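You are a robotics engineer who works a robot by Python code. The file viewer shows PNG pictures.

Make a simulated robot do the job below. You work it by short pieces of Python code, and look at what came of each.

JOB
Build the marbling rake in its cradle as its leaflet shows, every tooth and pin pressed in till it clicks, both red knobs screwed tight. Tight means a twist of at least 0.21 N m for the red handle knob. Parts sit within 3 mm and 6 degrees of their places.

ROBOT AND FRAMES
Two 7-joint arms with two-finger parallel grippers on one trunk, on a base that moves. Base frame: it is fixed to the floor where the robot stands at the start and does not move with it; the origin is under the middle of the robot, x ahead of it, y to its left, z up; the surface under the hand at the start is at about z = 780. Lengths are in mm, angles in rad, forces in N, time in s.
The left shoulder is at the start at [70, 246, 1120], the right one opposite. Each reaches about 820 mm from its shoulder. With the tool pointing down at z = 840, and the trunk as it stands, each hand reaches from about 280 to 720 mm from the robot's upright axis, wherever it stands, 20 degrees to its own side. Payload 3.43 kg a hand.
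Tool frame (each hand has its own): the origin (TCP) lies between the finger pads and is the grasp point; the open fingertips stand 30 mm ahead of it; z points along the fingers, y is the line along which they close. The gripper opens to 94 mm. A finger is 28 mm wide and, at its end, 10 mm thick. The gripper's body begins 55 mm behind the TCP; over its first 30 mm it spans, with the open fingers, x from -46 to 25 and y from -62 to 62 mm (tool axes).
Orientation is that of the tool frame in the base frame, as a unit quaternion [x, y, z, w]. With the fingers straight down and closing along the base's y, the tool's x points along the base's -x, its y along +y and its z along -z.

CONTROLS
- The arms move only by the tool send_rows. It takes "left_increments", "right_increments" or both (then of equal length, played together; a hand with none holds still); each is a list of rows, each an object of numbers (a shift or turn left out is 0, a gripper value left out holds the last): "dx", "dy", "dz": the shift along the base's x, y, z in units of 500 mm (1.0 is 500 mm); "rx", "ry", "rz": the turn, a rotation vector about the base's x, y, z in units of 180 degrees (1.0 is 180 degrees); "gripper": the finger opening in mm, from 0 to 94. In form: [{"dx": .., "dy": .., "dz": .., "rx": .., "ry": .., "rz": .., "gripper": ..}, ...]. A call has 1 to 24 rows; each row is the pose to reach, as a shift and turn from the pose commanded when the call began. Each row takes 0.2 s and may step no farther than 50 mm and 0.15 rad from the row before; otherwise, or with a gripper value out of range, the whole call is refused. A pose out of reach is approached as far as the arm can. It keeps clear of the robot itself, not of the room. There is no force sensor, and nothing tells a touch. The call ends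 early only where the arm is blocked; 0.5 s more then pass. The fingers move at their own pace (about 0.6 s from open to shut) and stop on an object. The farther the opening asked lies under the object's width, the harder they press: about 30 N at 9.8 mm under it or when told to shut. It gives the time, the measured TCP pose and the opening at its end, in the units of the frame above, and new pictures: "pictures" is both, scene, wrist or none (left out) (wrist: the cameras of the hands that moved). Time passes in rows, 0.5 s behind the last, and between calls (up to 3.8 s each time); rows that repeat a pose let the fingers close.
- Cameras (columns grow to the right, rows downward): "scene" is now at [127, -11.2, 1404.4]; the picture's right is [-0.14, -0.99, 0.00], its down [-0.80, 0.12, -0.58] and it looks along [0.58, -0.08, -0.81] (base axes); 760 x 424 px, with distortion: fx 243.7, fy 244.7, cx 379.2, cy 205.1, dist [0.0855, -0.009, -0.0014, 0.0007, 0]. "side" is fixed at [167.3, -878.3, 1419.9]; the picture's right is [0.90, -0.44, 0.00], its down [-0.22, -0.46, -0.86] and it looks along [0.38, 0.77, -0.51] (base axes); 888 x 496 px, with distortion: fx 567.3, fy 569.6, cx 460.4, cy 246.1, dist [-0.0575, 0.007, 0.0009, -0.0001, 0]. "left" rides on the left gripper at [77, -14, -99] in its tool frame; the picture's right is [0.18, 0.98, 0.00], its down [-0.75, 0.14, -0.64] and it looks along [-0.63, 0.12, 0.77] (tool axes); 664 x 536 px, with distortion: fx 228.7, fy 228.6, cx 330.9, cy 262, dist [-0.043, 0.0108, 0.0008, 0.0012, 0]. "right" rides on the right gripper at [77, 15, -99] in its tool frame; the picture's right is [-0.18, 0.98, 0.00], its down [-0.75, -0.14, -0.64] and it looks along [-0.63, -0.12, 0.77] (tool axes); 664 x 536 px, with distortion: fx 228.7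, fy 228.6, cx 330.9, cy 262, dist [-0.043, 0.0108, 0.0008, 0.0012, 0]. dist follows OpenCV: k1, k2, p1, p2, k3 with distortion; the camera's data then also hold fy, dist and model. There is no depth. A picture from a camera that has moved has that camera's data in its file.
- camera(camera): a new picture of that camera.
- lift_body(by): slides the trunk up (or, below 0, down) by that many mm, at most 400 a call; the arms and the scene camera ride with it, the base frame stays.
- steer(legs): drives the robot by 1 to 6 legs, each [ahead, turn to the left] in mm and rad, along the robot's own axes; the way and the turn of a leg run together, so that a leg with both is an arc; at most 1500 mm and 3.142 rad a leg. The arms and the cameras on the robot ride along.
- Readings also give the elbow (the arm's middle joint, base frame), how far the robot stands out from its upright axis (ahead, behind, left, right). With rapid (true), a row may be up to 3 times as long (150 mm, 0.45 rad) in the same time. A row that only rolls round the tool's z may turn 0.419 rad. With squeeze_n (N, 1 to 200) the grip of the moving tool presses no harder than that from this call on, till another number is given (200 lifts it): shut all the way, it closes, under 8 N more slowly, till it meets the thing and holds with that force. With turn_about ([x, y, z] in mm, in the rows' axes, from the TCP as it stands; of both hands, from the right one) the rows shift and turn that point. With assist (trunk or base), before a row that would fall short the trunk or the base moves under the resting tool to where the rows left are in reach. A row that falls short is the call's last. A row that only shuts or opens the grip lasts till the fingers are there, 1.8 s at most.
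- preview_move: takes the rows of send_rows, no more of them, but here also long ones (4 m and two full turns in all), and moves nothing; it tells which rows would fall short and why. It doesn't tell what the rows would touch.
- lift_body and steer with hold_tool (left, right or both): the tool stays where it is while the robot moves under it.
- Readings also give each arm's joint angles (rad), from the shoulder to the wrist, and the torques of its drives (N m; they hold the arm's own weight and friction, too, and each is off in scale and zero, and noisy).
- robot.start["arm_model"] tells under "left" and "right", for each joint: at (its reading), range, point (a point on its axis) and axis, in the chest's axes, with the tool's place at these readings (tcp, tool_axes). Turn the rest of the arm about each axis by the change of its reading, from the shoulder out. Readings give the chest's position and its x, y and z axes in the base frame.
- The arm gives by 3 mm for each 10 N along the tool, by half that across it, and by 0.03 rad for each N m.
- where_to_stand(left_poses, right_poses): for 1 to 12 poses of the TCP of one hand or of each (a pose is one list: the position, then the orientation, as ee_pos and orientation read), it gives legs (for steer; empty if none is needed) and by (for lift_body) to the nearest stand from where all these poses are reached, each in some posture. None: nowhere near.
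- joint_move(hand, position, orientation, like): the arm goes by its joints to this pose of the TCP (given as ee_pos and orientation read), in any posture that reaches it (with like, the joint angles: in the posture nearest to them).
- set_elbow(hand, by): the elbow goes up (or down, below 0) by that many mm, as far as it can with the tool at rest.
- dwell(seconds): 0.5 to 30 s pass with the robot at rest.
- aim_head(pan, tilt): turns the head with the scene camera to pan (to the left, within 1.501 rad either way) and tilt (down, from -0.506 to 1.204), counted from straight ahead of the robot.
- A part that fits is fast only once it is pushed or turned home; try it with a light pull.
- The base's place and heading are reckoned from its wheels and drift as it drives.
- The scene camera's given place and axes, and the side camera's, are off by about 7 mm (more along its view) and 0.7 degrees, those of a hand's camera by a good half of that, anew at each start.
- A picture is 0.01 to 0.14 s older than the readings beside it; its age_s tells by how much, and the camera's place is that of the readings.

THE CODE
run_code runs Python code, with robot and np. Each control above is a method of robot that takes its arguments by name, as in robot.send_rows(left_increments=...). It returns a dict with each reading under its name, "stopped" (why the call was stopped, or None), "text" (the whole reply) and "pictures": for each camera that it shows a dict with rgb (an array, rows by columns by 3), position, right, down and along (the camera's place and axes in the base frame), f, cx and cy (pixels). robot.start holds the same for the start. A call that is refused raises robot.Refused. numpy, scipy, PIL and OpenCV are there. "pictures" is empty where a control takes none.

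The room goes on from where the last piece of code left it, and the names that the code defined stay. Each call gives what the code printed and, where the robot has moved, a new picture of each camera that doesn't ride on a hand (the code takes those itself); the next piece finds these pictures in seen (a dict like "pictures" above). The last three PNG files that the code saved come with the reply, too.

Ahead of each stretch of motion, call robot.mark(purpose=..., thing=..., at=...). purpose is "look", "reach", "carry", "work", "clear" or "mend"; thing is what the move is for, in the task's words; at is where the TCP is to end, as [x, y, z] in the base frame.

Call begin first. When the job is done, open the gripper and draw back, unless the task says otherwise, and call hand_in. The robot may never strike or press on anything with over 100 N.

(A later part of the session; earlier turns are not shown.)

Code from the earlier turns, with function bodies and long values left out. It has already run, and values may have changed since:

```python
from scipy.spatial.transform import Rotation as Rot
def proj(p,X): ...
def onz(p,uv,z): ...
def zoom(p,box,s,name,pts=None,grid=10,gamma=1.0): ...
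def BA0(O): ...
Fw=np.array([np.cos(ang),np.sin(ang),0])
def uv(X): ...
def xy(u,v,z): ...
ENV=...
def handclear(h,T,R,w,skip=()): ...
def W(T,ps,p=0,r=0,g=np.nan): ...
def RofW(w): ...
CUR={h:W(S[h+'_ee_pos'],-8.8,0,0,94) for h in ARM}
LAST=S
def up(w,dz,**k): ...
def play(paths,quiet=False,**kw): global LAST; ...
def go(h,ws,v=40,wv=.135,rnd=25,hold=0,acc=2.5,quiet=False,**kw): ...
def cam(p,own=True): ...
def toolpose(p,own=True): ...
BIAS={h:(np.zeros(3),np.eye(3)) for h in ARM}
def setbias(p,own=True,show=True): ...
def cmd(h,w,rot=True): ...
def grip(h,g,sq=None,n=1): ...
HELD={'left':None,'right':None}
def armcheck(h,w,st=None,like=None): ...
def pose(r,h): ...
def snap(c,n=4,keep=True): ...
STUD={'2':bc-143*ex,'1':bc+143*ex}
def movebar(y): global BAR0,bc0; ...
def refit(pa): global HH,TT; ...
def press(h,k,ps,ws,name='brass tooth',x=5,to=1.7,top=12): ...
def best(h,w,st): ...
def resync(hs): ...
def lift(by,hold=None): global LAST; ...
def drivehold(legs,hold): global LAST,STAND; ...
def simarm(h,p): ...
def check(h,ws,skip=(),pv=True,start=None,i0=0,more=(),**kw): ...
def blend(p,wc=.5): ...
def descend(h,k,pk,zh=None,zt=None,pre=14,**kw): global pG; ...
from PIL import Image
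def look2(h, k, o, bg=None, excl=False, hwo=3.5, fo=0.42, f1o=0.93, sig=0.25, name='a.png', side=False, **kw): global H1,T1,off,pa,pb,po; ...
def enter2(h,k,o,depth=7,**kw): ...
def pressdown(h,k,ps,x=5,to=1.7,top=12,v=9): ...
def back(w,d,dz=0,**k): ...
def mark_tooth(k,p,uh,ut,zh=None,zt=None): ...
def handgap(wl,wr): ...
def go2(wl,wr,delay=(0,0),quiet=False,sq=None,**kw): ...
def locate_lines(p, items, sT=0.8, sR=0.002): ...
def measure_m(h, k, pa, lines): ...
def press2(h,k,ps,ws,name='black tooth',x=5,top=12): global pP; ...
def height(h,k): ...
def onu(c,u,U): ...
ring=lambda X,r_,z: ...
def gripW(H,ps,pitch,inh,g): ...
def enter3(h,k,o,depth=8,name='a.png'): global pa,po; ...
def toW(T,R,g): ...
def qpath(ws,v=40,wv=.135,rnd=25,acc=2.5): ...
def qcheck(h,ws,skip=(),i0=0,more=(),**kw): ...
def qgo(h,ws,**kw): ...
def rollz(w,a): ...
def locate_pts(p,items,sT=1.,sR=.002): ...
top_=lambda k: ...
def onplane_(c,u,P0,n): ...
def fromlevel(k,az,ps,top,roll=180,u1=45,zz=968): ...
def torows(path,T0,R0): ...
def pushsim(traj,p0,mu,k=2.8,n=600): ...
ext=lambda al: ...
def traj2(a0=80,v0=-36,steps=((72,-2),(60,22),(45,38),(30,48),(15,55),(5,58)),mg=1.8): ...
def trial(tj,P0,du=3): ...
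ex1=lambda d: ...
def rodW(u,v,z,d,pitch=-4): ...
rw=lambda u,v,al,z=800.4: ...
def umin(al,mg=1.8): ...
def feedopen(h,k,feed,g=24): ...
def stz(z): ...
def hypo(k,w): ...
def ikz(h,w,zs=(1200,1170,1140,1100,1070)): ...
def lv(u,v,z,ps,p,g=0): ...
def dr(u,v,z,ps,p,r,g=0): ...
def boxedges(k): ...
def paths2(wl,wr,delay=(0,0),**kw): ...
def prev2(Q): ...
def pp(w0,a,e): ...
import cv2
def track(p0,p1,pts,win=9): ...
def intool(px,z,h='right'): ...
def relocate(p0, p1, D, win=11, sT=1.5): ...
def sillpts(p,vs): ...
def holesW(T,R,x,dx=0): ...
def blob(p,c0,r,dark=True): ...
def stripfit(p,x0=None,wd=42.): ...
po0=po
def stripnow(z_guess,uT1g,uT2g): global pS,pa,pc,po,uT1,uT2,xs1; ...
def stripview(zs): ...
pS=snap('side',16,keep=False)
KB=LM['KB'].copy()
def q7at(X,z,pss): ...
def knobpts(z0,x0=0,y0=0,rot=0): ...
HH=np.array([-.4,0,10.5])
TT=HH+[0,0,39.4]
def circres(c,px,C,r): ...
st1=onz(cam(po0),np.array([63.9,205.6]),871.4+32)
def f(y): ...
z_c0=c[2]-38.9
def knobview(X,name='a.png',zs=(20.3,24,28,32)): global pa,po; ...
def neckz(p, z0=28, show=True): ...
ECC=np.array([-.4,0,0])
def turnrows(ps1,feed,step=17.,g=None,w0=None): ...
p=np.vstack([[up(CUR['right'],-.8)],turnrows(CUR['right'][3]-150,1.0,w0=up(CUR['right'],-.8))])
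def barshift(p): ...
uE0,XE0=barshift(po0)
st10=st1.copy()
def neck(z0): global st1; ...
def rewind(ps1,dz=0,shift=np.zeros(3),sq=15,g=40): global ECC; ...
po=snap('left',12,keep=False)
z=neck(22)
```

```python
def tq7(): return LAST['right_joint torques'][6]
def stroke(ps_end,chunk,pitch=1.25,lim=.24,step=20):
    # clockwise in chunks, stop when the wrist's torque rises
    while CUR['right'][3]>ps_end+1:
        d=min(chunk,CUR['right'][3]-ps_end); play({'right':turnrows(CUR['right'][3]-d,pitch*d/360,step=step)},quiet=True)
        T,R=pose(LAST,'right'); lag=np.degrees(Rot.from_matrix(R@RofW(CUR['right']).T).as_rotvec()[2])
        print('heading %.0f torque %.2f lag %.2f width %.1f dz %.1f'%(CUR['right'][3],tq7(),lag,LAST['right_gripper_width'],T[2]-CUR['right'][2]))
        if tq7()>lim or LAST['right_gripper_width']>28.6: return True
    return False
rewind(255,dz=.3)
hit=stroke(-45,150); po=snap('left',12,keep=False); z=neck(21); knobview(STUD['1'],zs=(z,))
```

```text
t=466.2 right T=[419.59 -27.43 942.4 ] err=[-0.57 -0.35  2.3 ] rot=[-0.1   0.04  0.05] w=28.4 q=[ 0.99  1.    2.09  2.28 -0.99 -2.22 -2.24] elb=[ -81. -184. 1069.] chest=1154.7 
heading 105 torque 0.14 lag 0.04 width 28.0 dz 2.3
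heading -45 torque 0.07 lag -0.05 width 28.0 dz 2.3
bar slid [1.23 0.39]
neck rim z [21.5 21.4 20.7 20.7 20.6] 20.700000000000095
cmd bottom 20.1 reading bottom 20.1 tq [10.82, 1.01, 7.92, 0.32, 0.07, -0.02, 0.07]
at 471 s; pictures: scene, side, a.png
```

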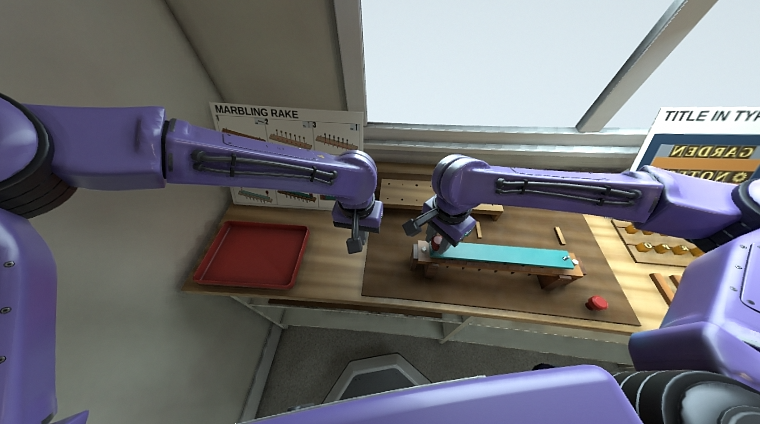

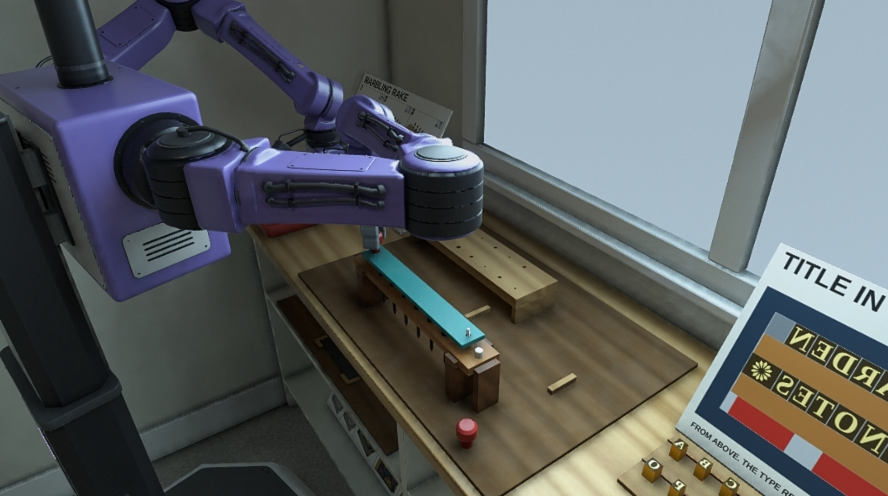

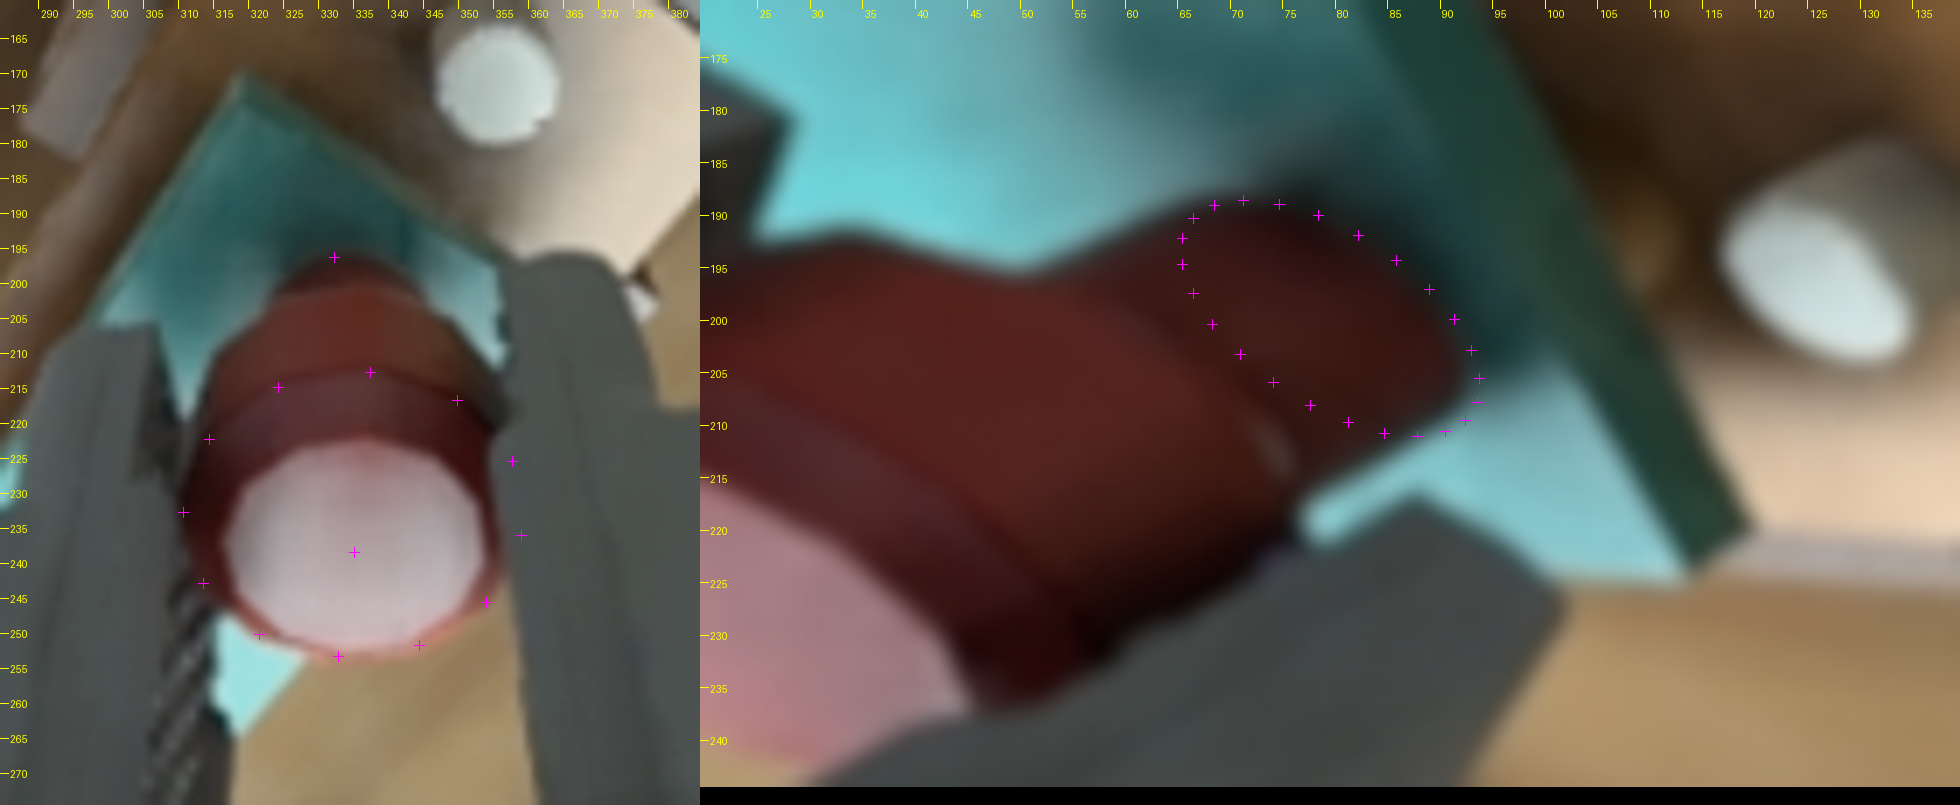

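```python
rewind(255,dz=0)
play({'right':turnrows(155,1.2,step=20)},quiet=True); print('torque',tq7())
hit=tq7()>.24 or stroke(-45,40,step=14); po=snap('left',12,keep=False); z=neck(20.5); knobview(STUD['1'],zs=(z,))
```

```text
t=476.3 right T=[421.68 -27.11 942.3 ] err=[ 1.53 -0.02  3.24] rot=[-0.1   0.04  0.13] w=28.0 q=[ 0.99  1.    2.1   2.29 -0.99 -2.23 -2.24] elb=[ -81. -183. 1070.] chest=1155.9 
torque 0.14
heading 115 torque 0.15 lag -0.19 width 28.0 dz 4.2
heading 75 torque 0.15 lag -0.28 width 28.0 dz 4.2
heading 35 torque 0.15 lag -0.15 width 28.0 dz 4.5
heading -5 torque 0.15 lag -0.24 width 28.0 dz 4.5
heading -45 torque 0.16 lag -0.20 width 28.0 dz 4.4
bar slid [0.98 0.59]
neck rim z [21.1 20.8 20.2 19.8 20.1] 20.150000000000095
cmd bottom 18.2 reading bottom 20.3 tq [9.38, 0.33, 5.7, 0.35, 0.19, 0.04, 0.16]
at 485 s; pictures: scene, side, a.png
```

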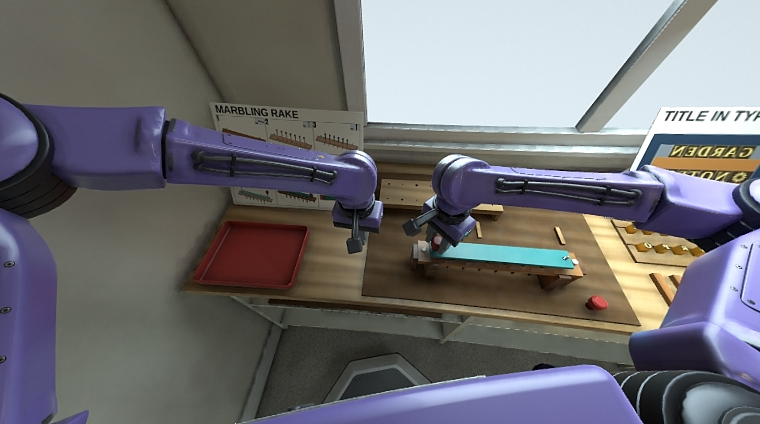

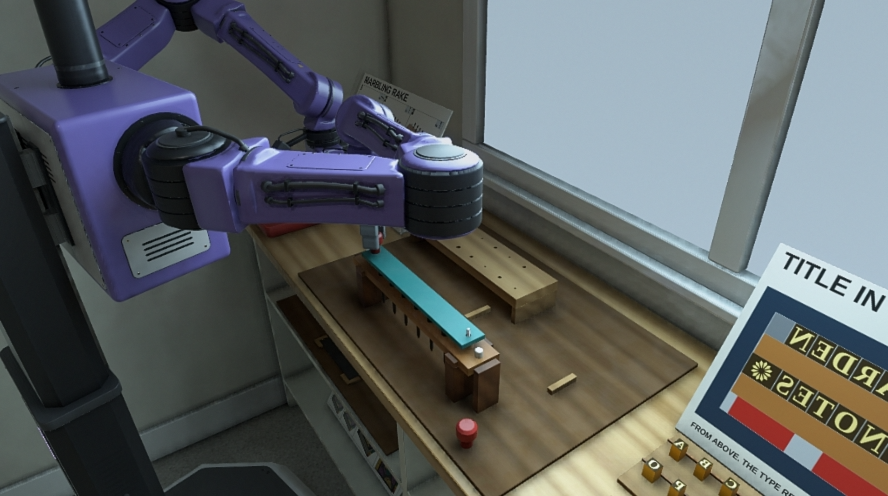

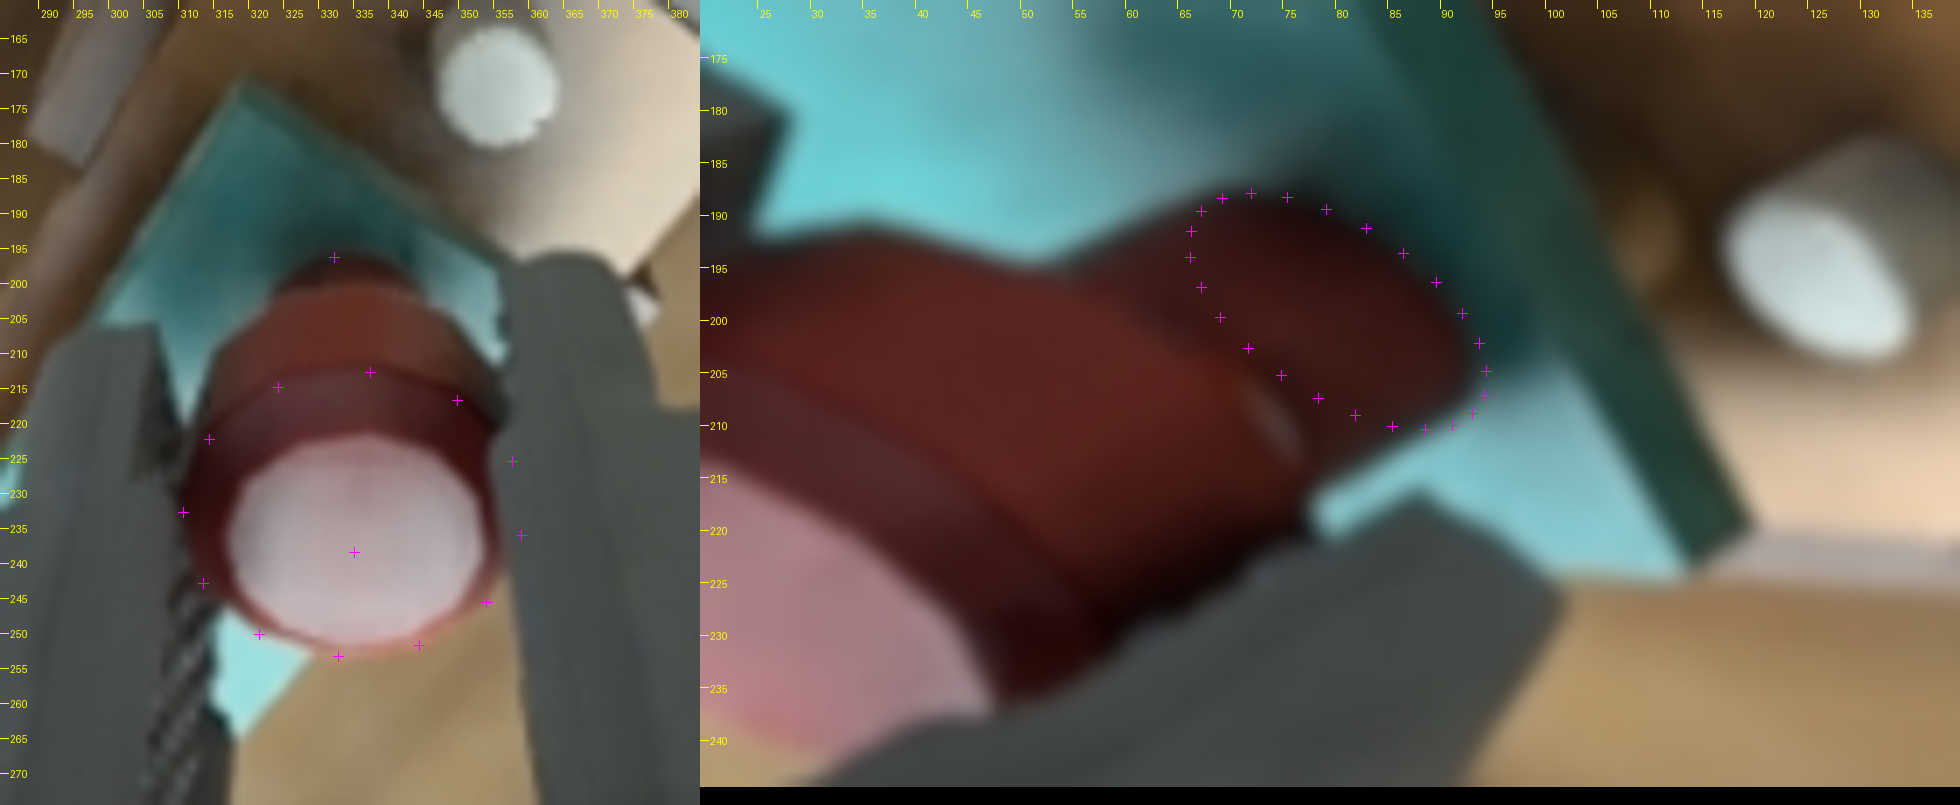

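```python
rewind(255,dz=1.0)
play({'right':turnrows(195,1.0,step=16)},quiet=True); print('torque',tq7())
hit=tq7()>.24 or stroke(-45,35,step=12,pitch=1.0); po=snap('left',12,keep=False); z=neck(20.5); knobview(STUD['1'],zs=(z,))
```

```text
t=490.6 right T=[419.18 -26.44 941.4 ] err=[-0.98  0.65  3.24] rot=[-0.1  -0.12  0.13] w=28.0 q=[ 0.99  1.    2.09  2.29 -1.   -2.22 -2.25] elb=[ -83. -184. 1071.] chest=1155.3 
torque 0.14
heading 160 torque 0.15 lag -0.27 width 28.0 dz 2.0
heading 125 torque 0.15 lag -0.25 width 28.0 dz 2.0
heading 90 torque 0.15 lag -0.35 width 28.0 dz 2.0
heading 55 torque 0.14 lag -0.45 width 28.0 dz 2.0
heading 20 torque 0.21 lag -0.20 width 28.0 dz 2.1
heading -15 torque 0.39 lag -0.10 width 28.8 dz 4.2
bar slid [1.3  0.87]
neck rim z [ nan  nan 19.7 19.4 19. ] 19.350000000000083
cmd bottom 17.6 reading bottom 19.5 tq [9.72, -0.35, 6.33, 0.34, 0.24, 0.37, 0.39]
at 500 s; pictures: scene, side, a.png
```

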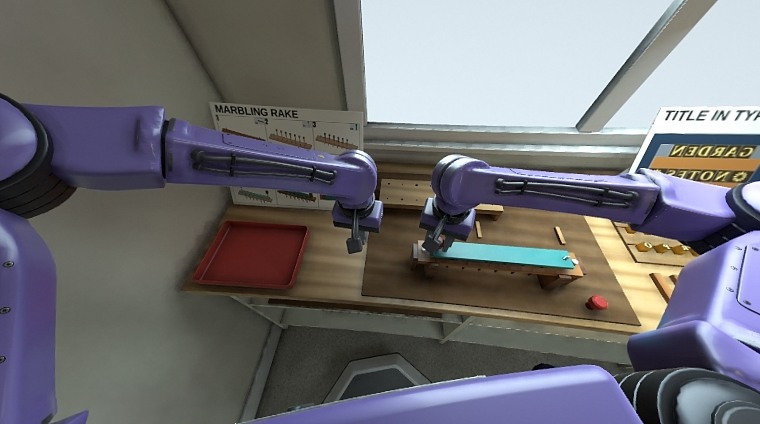

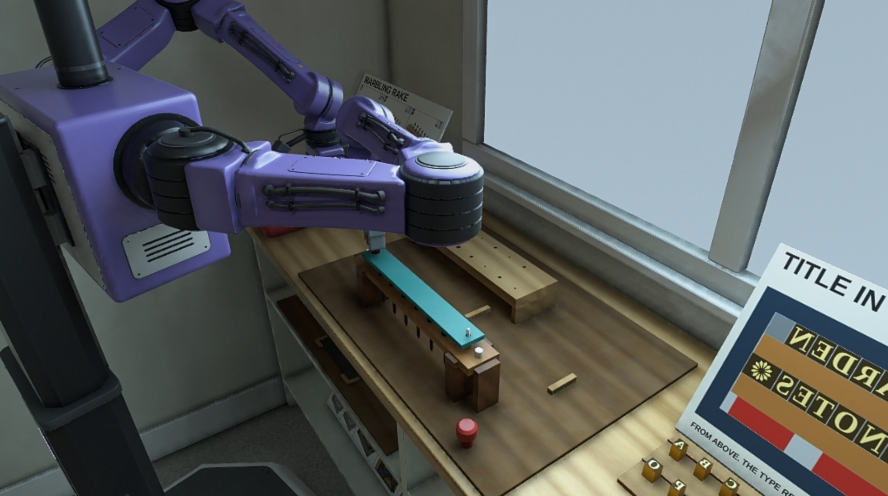

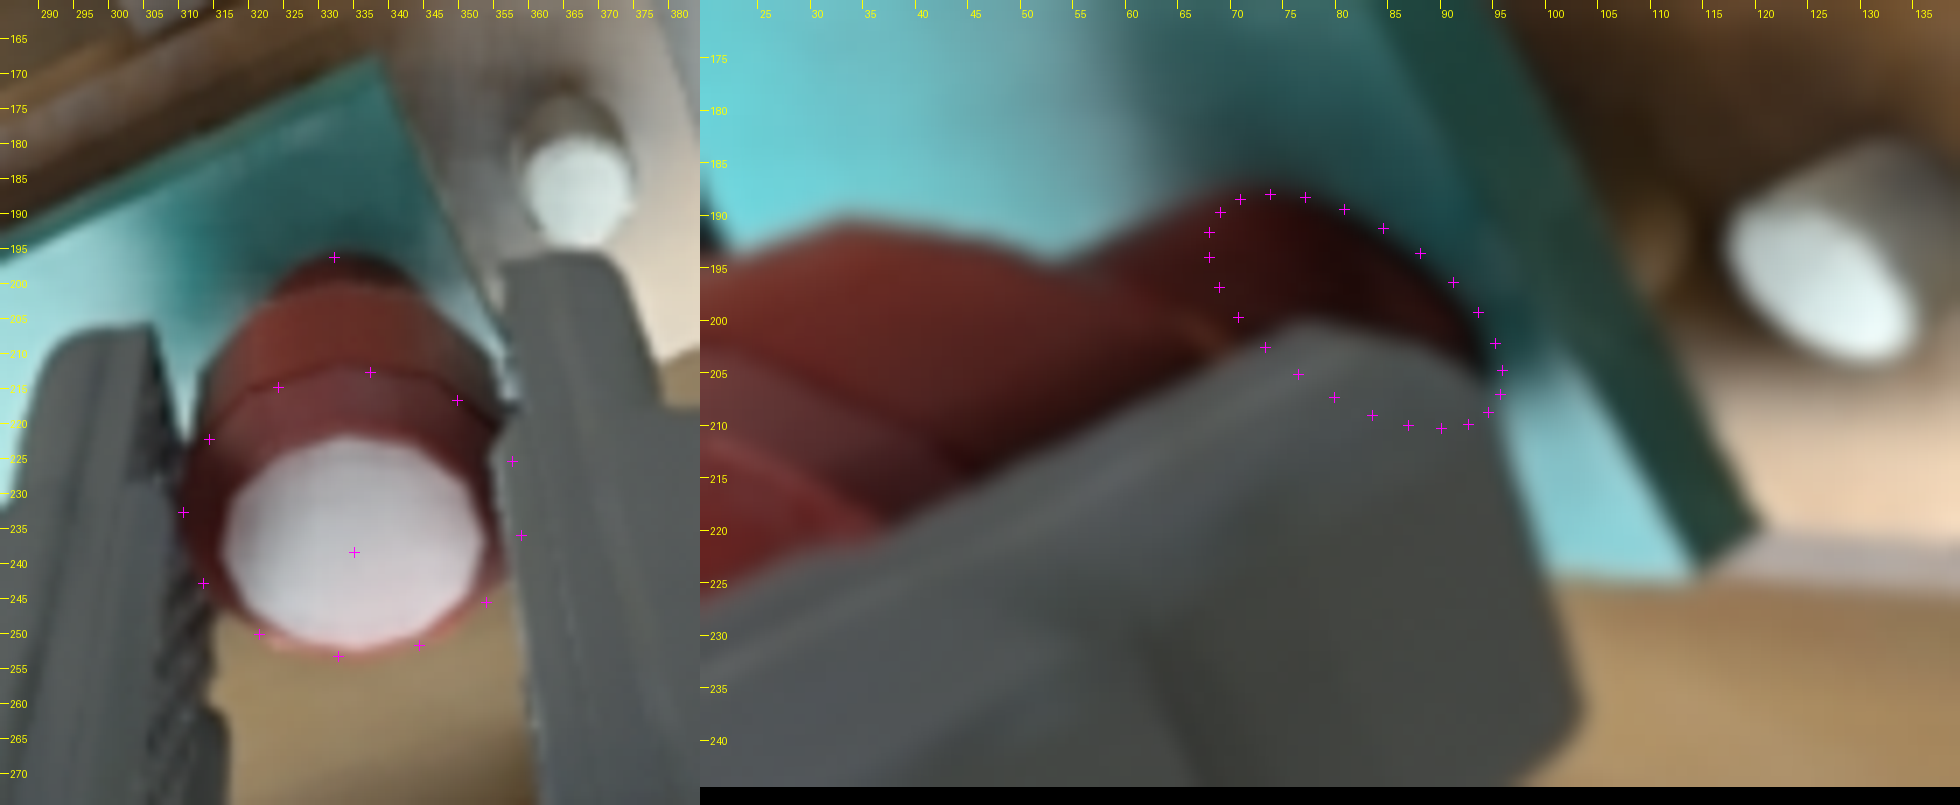

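```python
def nudge(d,sq=None):
    w=CUR['right']; play({'right':np.array([up(w,0,ps=w[3]-d*f) for f in (.35,.75,1.)])},quiet=True,**({'squeeze_n':sq} if sq else {}))
    T,R=pose(LAST,'right'); lag=np.degrees(Rot.from_matrix(R@RofW(CUR['right']).T).as_rotvec()[2])
    print('heading %.0f torque %.2f lag %.2f width %.1f'%(CUR['right'][3],tq7(),lag,LAST['right_gripper_width']),LAST['right_joint torques'])
nudge(10,sq=30); knobview(STUD['1'],zs=(19.8,))
```

```text
heading -25 torque 0.56 lag 0.57 width 28.6 [9.56, 1.3, 6.01, 0.11, 0.15, 0.2, 0.56]
cmd bottom 17.6 reading bottom 19.4 tq [9.56, 1.3, 6.01, 0.11, 0.15, 0.2, 0.56]
at 501 s; pictures: scene, side, a.png
```

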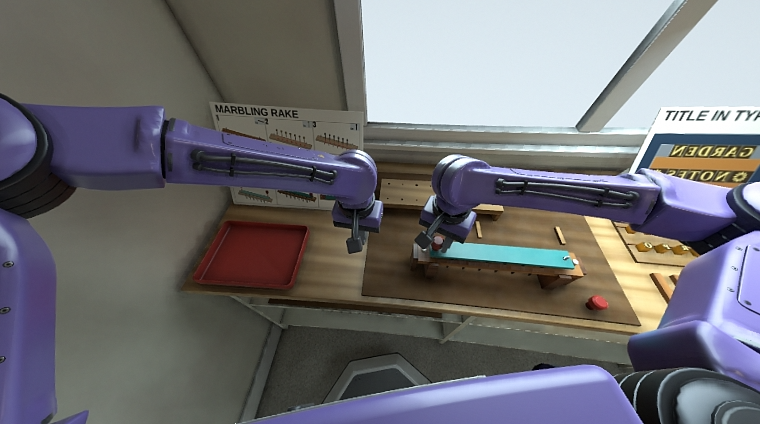

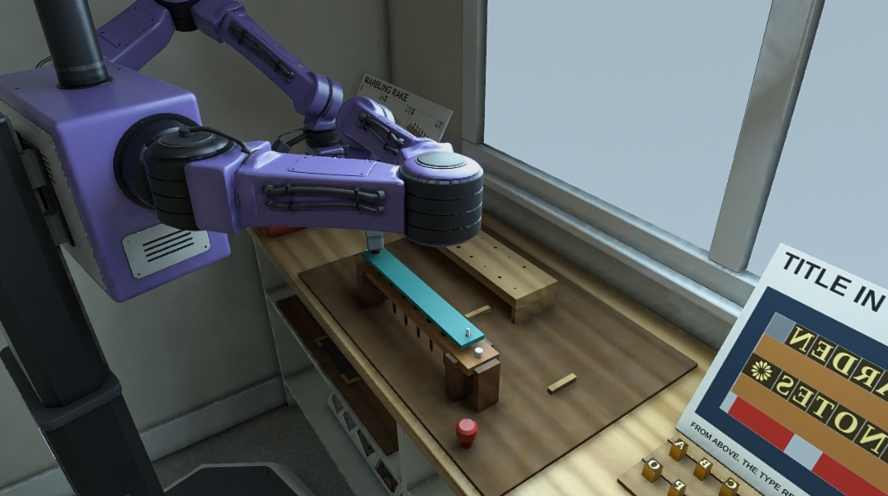

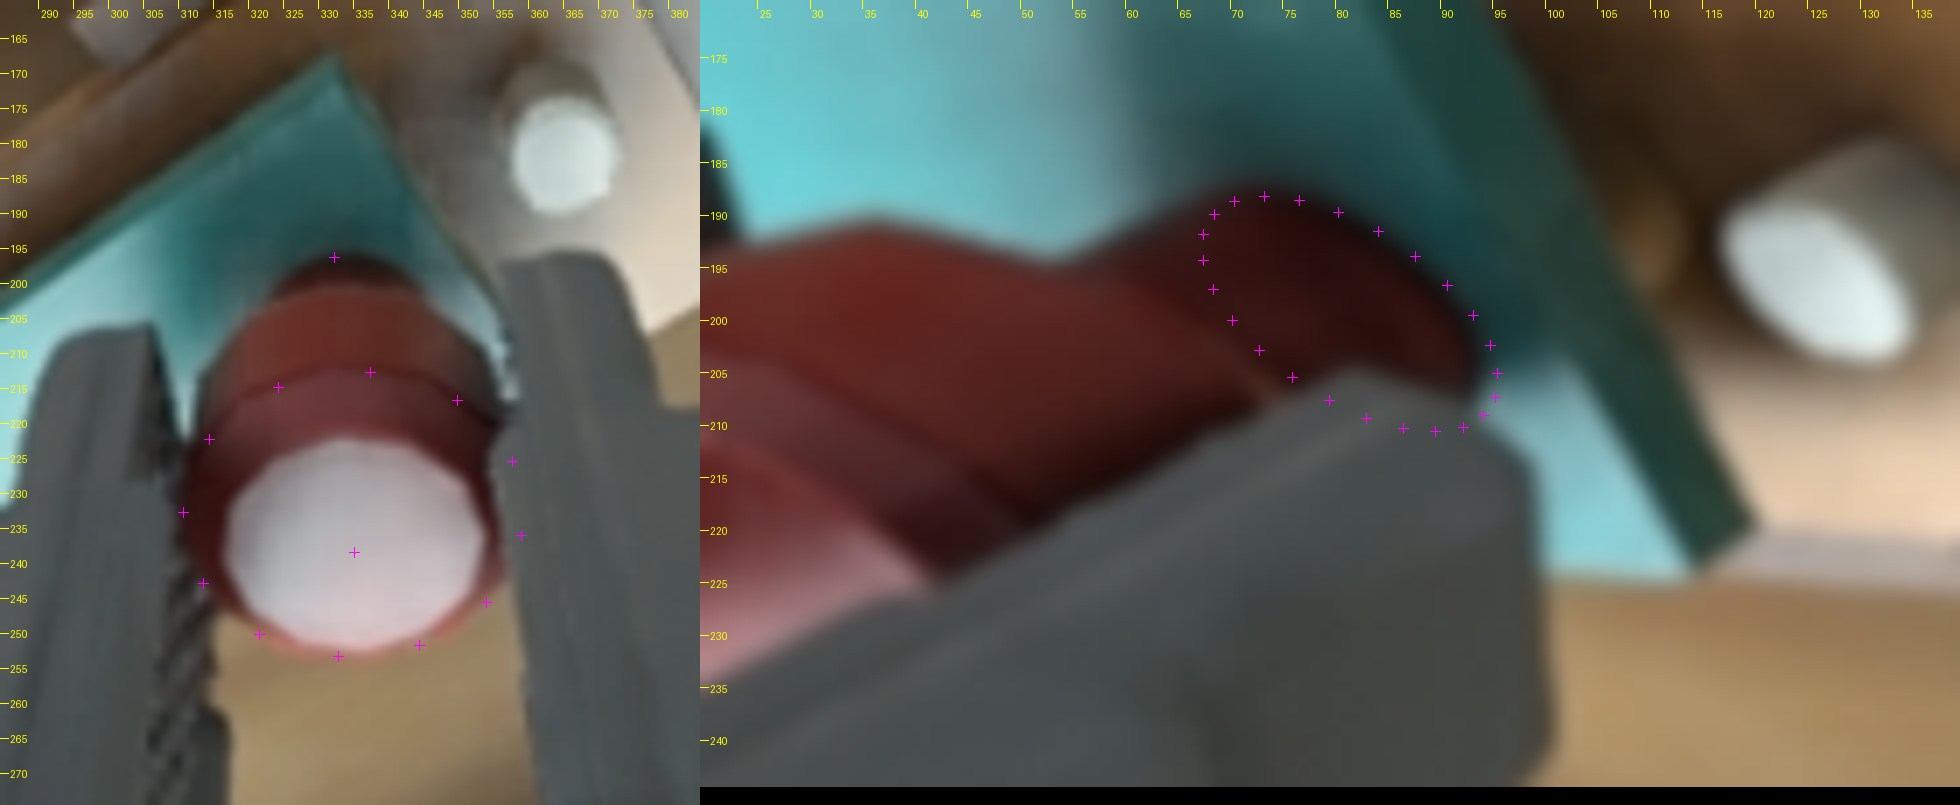

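```python
robot.mark(purpose='clear',thing='first red knob',at=up(CUR['right'],40)[:3].tolist())
grip('right',44); HELD['right']=None; ENV['knob1']=(-14,17,124,155,891,932)
pk1=snap('right',8,keep=False); zoom(pk1,(285,160,385,275),7,'c.png',pts=knobpts(10.5,-.4),gamma=.8,grid=5); print(tq7())
BIAS['right']=(np.array([.4,0,2.6]),np.eye(3))
Hk=onz(cam(pS),np.array([466.2,424.3]),825.9); print(uv(Hk),uv(KB))
Hk=(Hk+KB)/2; Hk[2]=825.9
wp=gripW(Hk,125,0,(0,0,11),48); wh=up(wp,45); print(handclear('right',wp[:3],RofW(wp),48,('KB',)),armcheck('right',wp))
robot.mark(purpose='reach',thing='second red knob',at=wp[:3].tolist())
wr=[up(CUR['right'],42),W(xy(25,-60,985),55,0,0,46),W(xy(-48,-222,945),115,0,0,48),cmd('right',wh)]
if check('right',wr,i0=2,rnd=18,wv=.145,more=[cmd('right',wp)]):
    go('right',wr,rnd=18,wv=.145)
    pH=blend(snap('right',8,keep=False)); setbias(pH); u=proj(cam(pH),[Hk]); print(u)
    zoom(pH,(295,160,375,240),12,'a.png',pts=u,gamma=.9,grid=5)
    po=snap('left',12,keep=False); zoom(po,(0,160,170,270),8,'b.png',grid=10,gamma=.8)
```

```text
t=502.0 right T=[419.98 -26.53 937.8 ] err=[-0.18  0.56  1.22] rot=[-0.11  0.02 -0.13] w=43.6 q=[ 1.54  1.07  1.51  2.28 -1.05 -1.84  2.47] elb=[ -71. -189. 1149.] chest=1155.3 
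0.1
[ -61.54 -233.69  825.9 ] [ -61.14 -232.13  823.42]
((np.float64(13.5), 'ce2'), (np.float64(21.6), 'bar')) arm env 100..104 q4 2.15
23 rows; fingers 13.6 bar @21; body 50.9 strip @22 arm 141 q [ 1.83  2.32  1.17  2.2  -1.26 -1.82 -1.45] True OK
t=507.3 right T=[ 415.82 -405.49  882.2 ] err=[ 0.21 -0.94  2.9 ] rot=[-0.06  0.15  0.01] w=47.6 q=[ 1.85  2.33  1.16  2.2  -1.26 -1.85 -1.44] elb=[-400. -255. 1096.] chest=1157.4 
bias [ 0.25 -0.47  2.5 ] [-0.06  0.15  0.01] true-reading [ 0.05  0.47 -0.4 ]
[[333.29 203.18]]
at 507 s; pictures: scene, side, c.png, a.png, b.png
```

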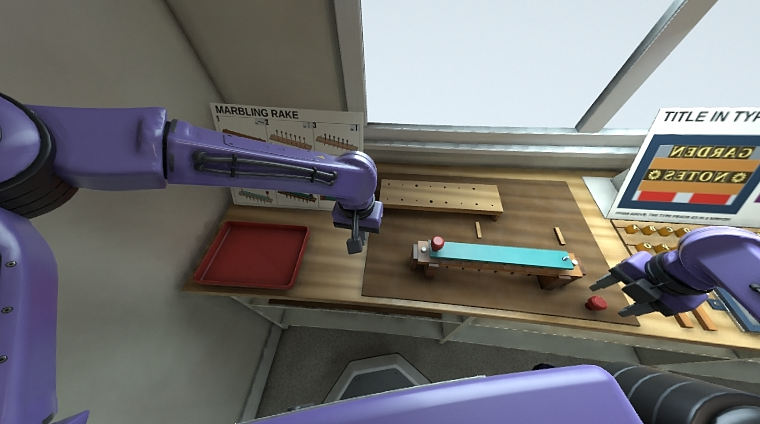

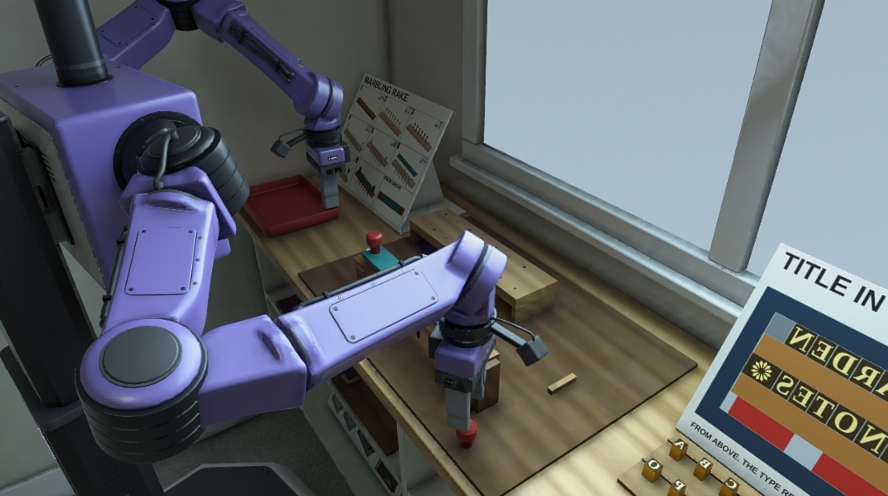

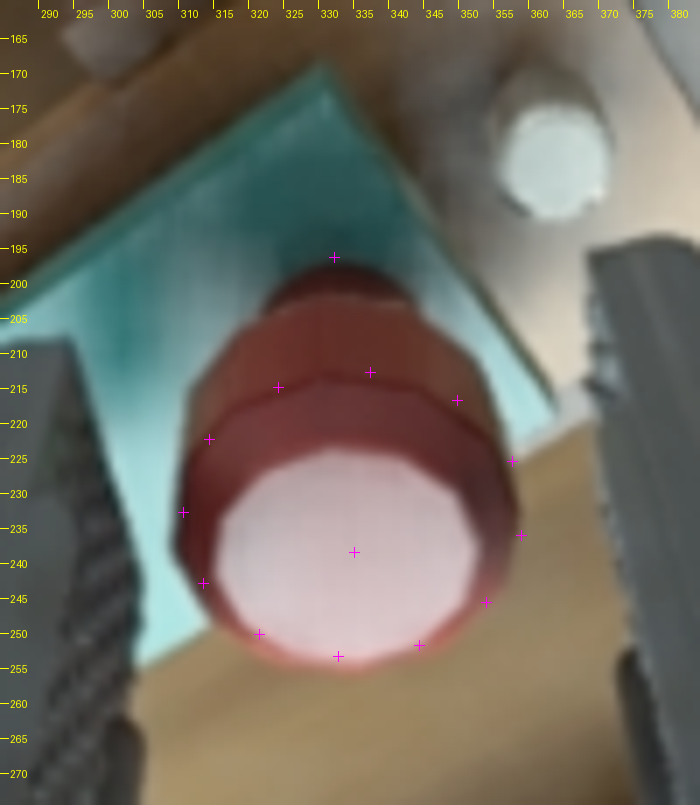

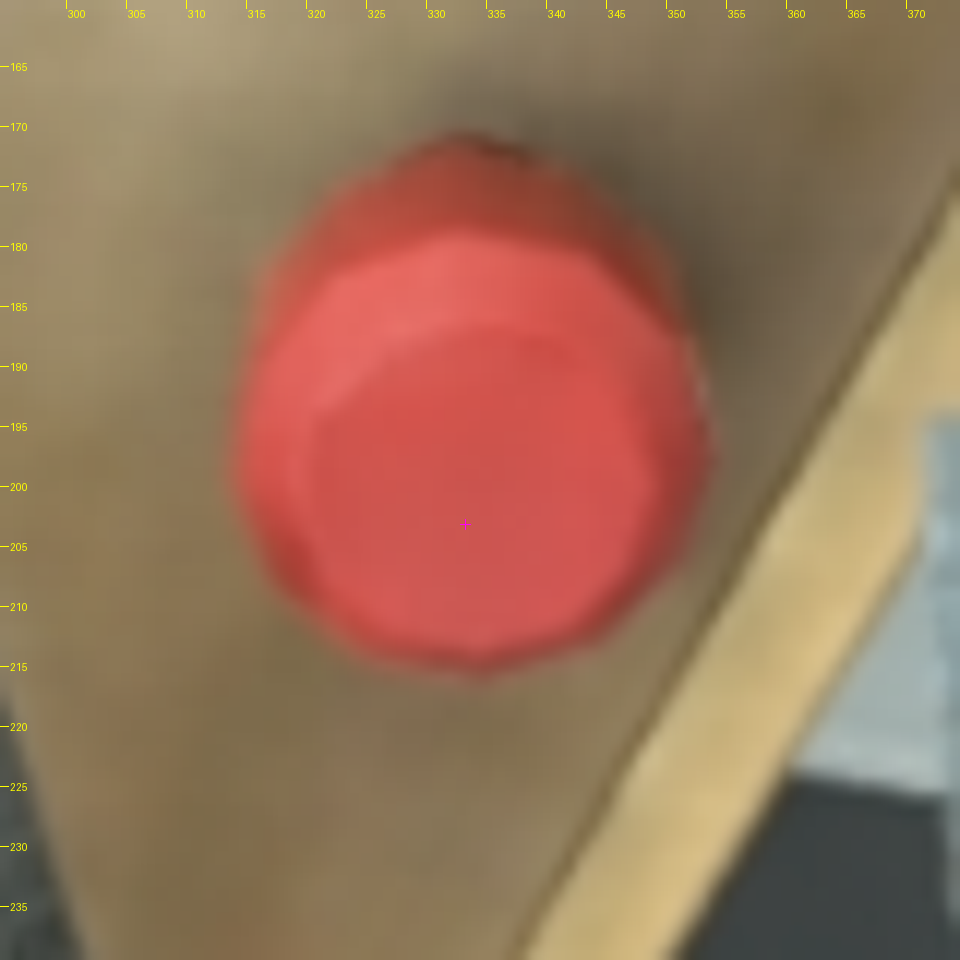

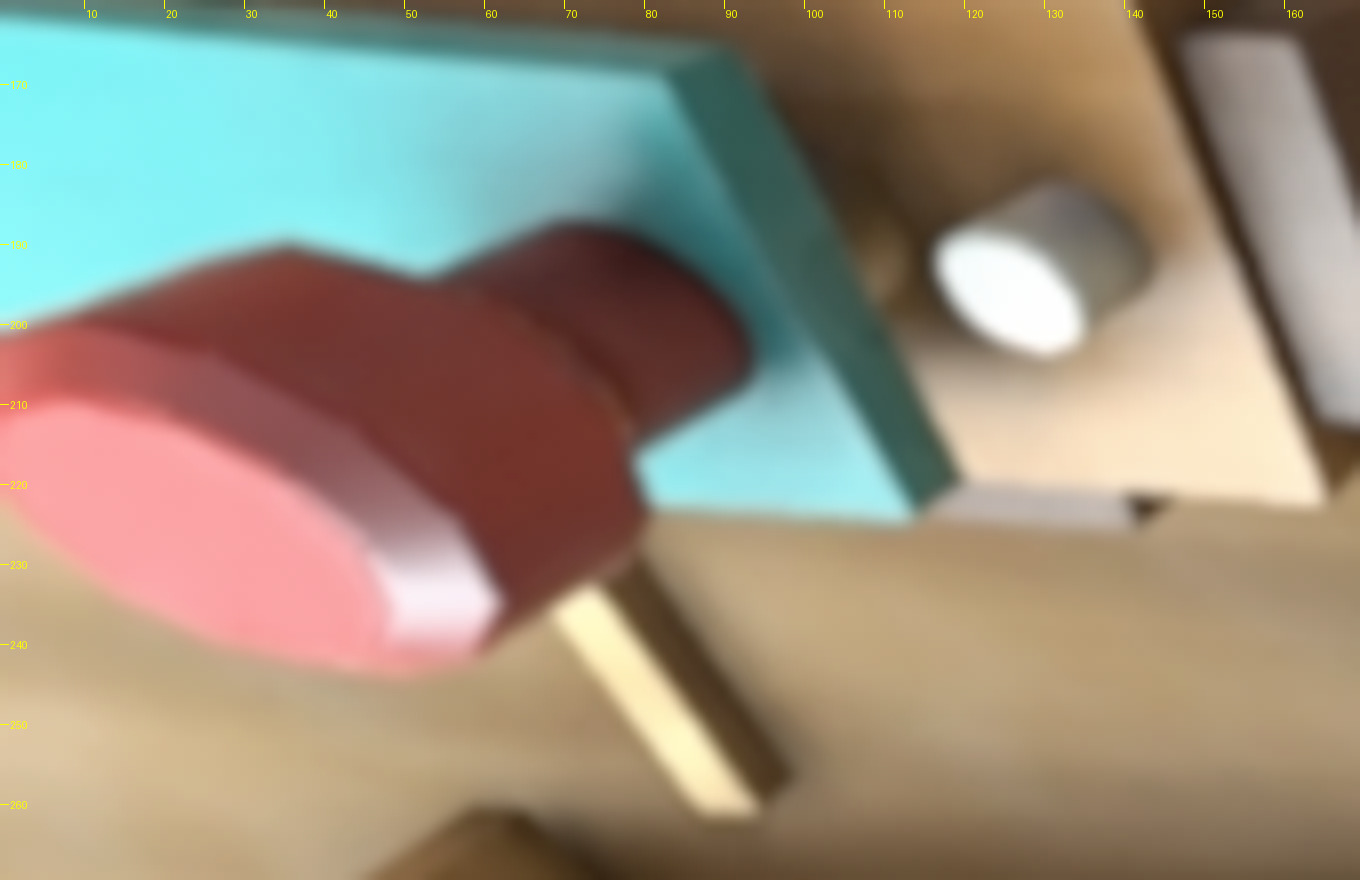

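```python
Hk=onz(cam(pH),np.array([334.0,199.9]),825.9); V=onz(cam(pH),np.array([(322.2,182.3),(332.5,178.6),(343.6,180.8),(351.5,188)]),821.7)
d=np.array([uv(v)-uv(Hk) for v in V]); an=np.degrees(np.arctan2(d[:,1],d[:,0])); print(uv(Hk),np.hypot(d[:,0],d[:,1]),an)
a0=np.degrees(np.angle(np.exp(1j*np.radians(an)*12).mean()))/12+15; ps=a0+30*np.round((133-a0)/30); print(ps)
wp=gripW(Hk,ps,0,(0.2,0,11),44); c=cmd('right',wp)
if check('right',[c],skip=('KB',),v=20,acc=2):
    go('right',[c],v=20,acc=2)
    pG=blend(snap('right',12,keep=False)); T,R=toolpose(pG); print(R.T@(Hk-T))
    zoom(pG,(290,190,380,275),11,'a.png',pts=knobpts(11),gamma=.8,grid=5)
```

```text
[ -60.71 -235.46  825.9 ] [14.22 14.15 14.21 14.54] [ -28.88  -60.6   -93.4  -125.32]
132.9555448139206
5 rows; fingers 13.9 ce2 @0; body 20.5 bar @4 arm 103 q [ 1.93  2.33  0.99  2.13 -1.42 -1.73 -1.66] True OK
t=508.7 right T=[ 417.73 -406.37  836.8 ] err=[1.12 0.01 2.4 ] rot=[0.08 0.22 0.04] w=44.5 q=[ 1.91  2.33  1.01  2.14 -1.4  -1.74 -1.65] elb=[-396. -253. 1080.] chest=1155.3 
[ 0.16  0.67 10.75]
at 509 s; pictures: scene, side, a.png
```

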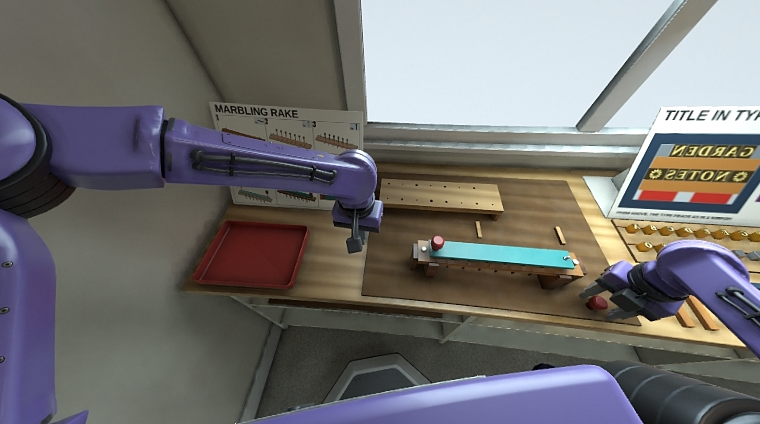

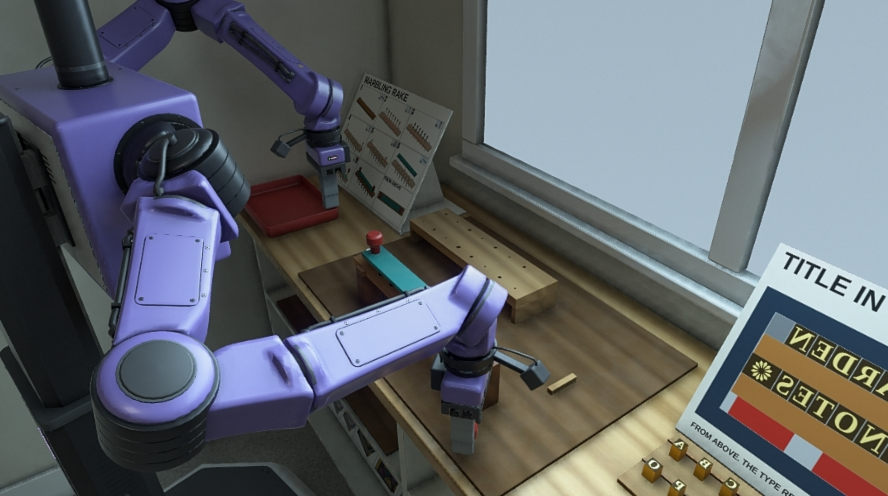

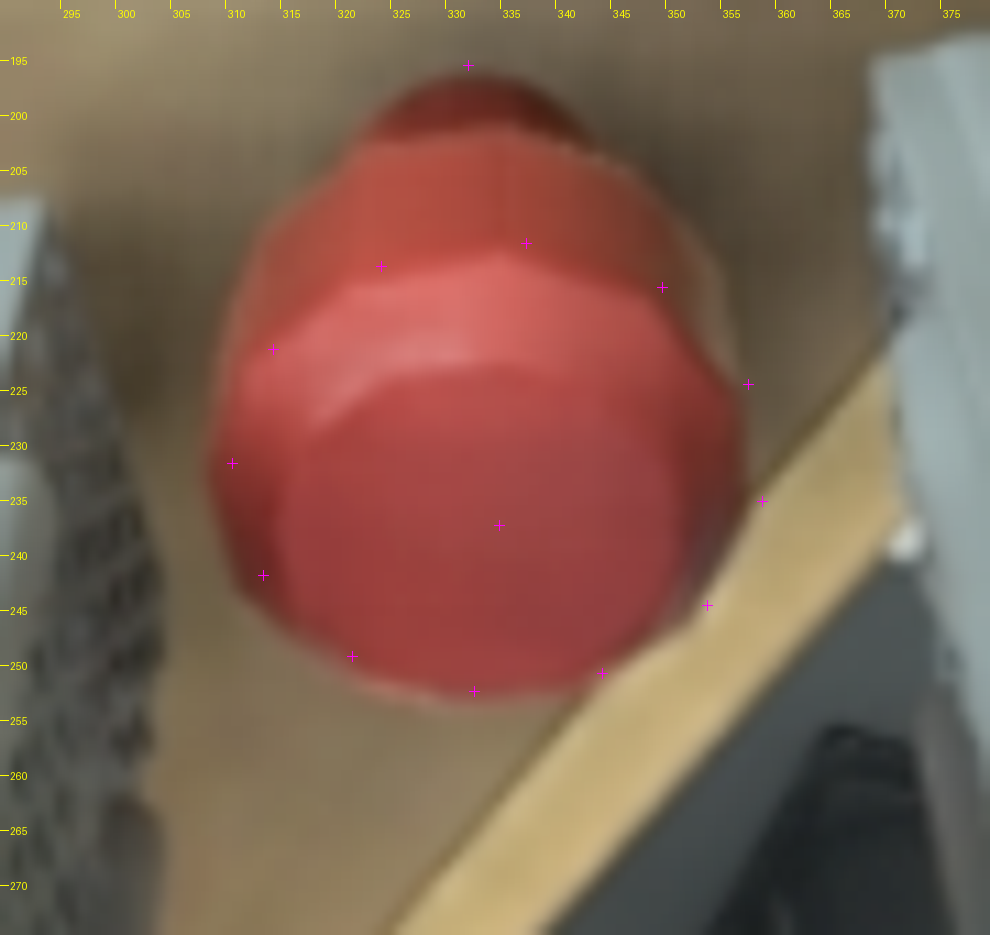

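```python
p=snap('right',2,keep=False)
Image.fromarray(p['rgb']).save('r.png')
s=snap('side',2,keep=False); zoom(s,(400,260,620,440),4,'s.png',grid=20)
print({k:LAST[k] for k in LAST if 'right' in k})
print(ENV['KB'], ENV['knob1'])
```

```text
{'right_ee_pos': [413.9, -409.4, 836.8], 'right_orientation': [0.943, -0.332, -0.001, -0.001], 'right_gripper_width': 44.5, 'right_joint angles': [1.908, 2.327, 1.011, 2.142, -1.398, -1.737, -1.646], 'right_joint torques': [-0.41, -4.91, 6.89, 1.75, -0.08, 0.03, 0.04], 'right_elbow': [88.3, -476.0, 1080.3], "right joints allow a turn about the tool's z of": [4.712, -1.396]}
(-80, -50, -244, -214, 785, 823) (-14, 17, 124, 155, 891, 932)
at 509 s; pictures: r.png, s.png
```

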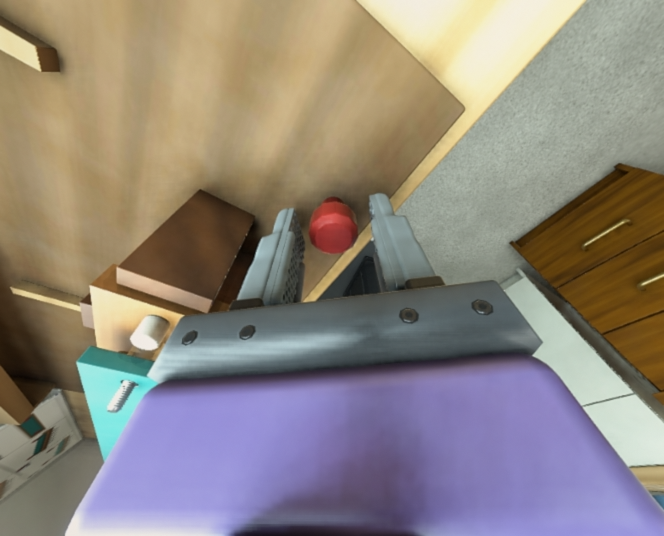

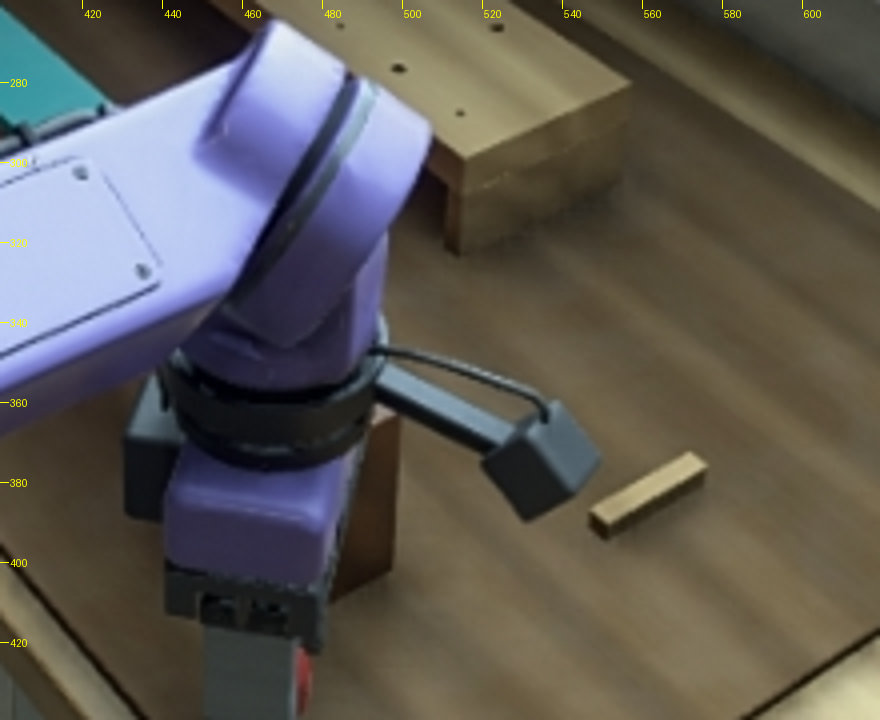

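```python
robot.mark(purpose='reach',thing='second red knob',at=[float(x) for x in CUR['right'][:3]])
grip('right',0,25,3)
print(LAST['right_gripper_width'])
pk=snap('right',6,keep=False)
zoom(pk,(285,160,385,275),8,'a.png',pts=knobpts(10.5,-.4),gamma=.8,grid=5)
print(HH,TT,ECC,z_c0)
```

```text
t=510.0 right T=[ 417.72 -405.87  836.8 ] err=[1.11 0.51 2.4 ] rot=[0.12 0.33 0.04] w=28.1 q=[ 1.91  2.33  1.01  2.14 -1.4  -1.74 -1.65] elb=[-396. -254. 1077.] chest=1155.3 
28.1
[-0.4  0.  10.5] [-0.4  0.  49.9] [0. 0. 0.] 918.997991660629
at 510 s; pictures: scene, side, a.png
```

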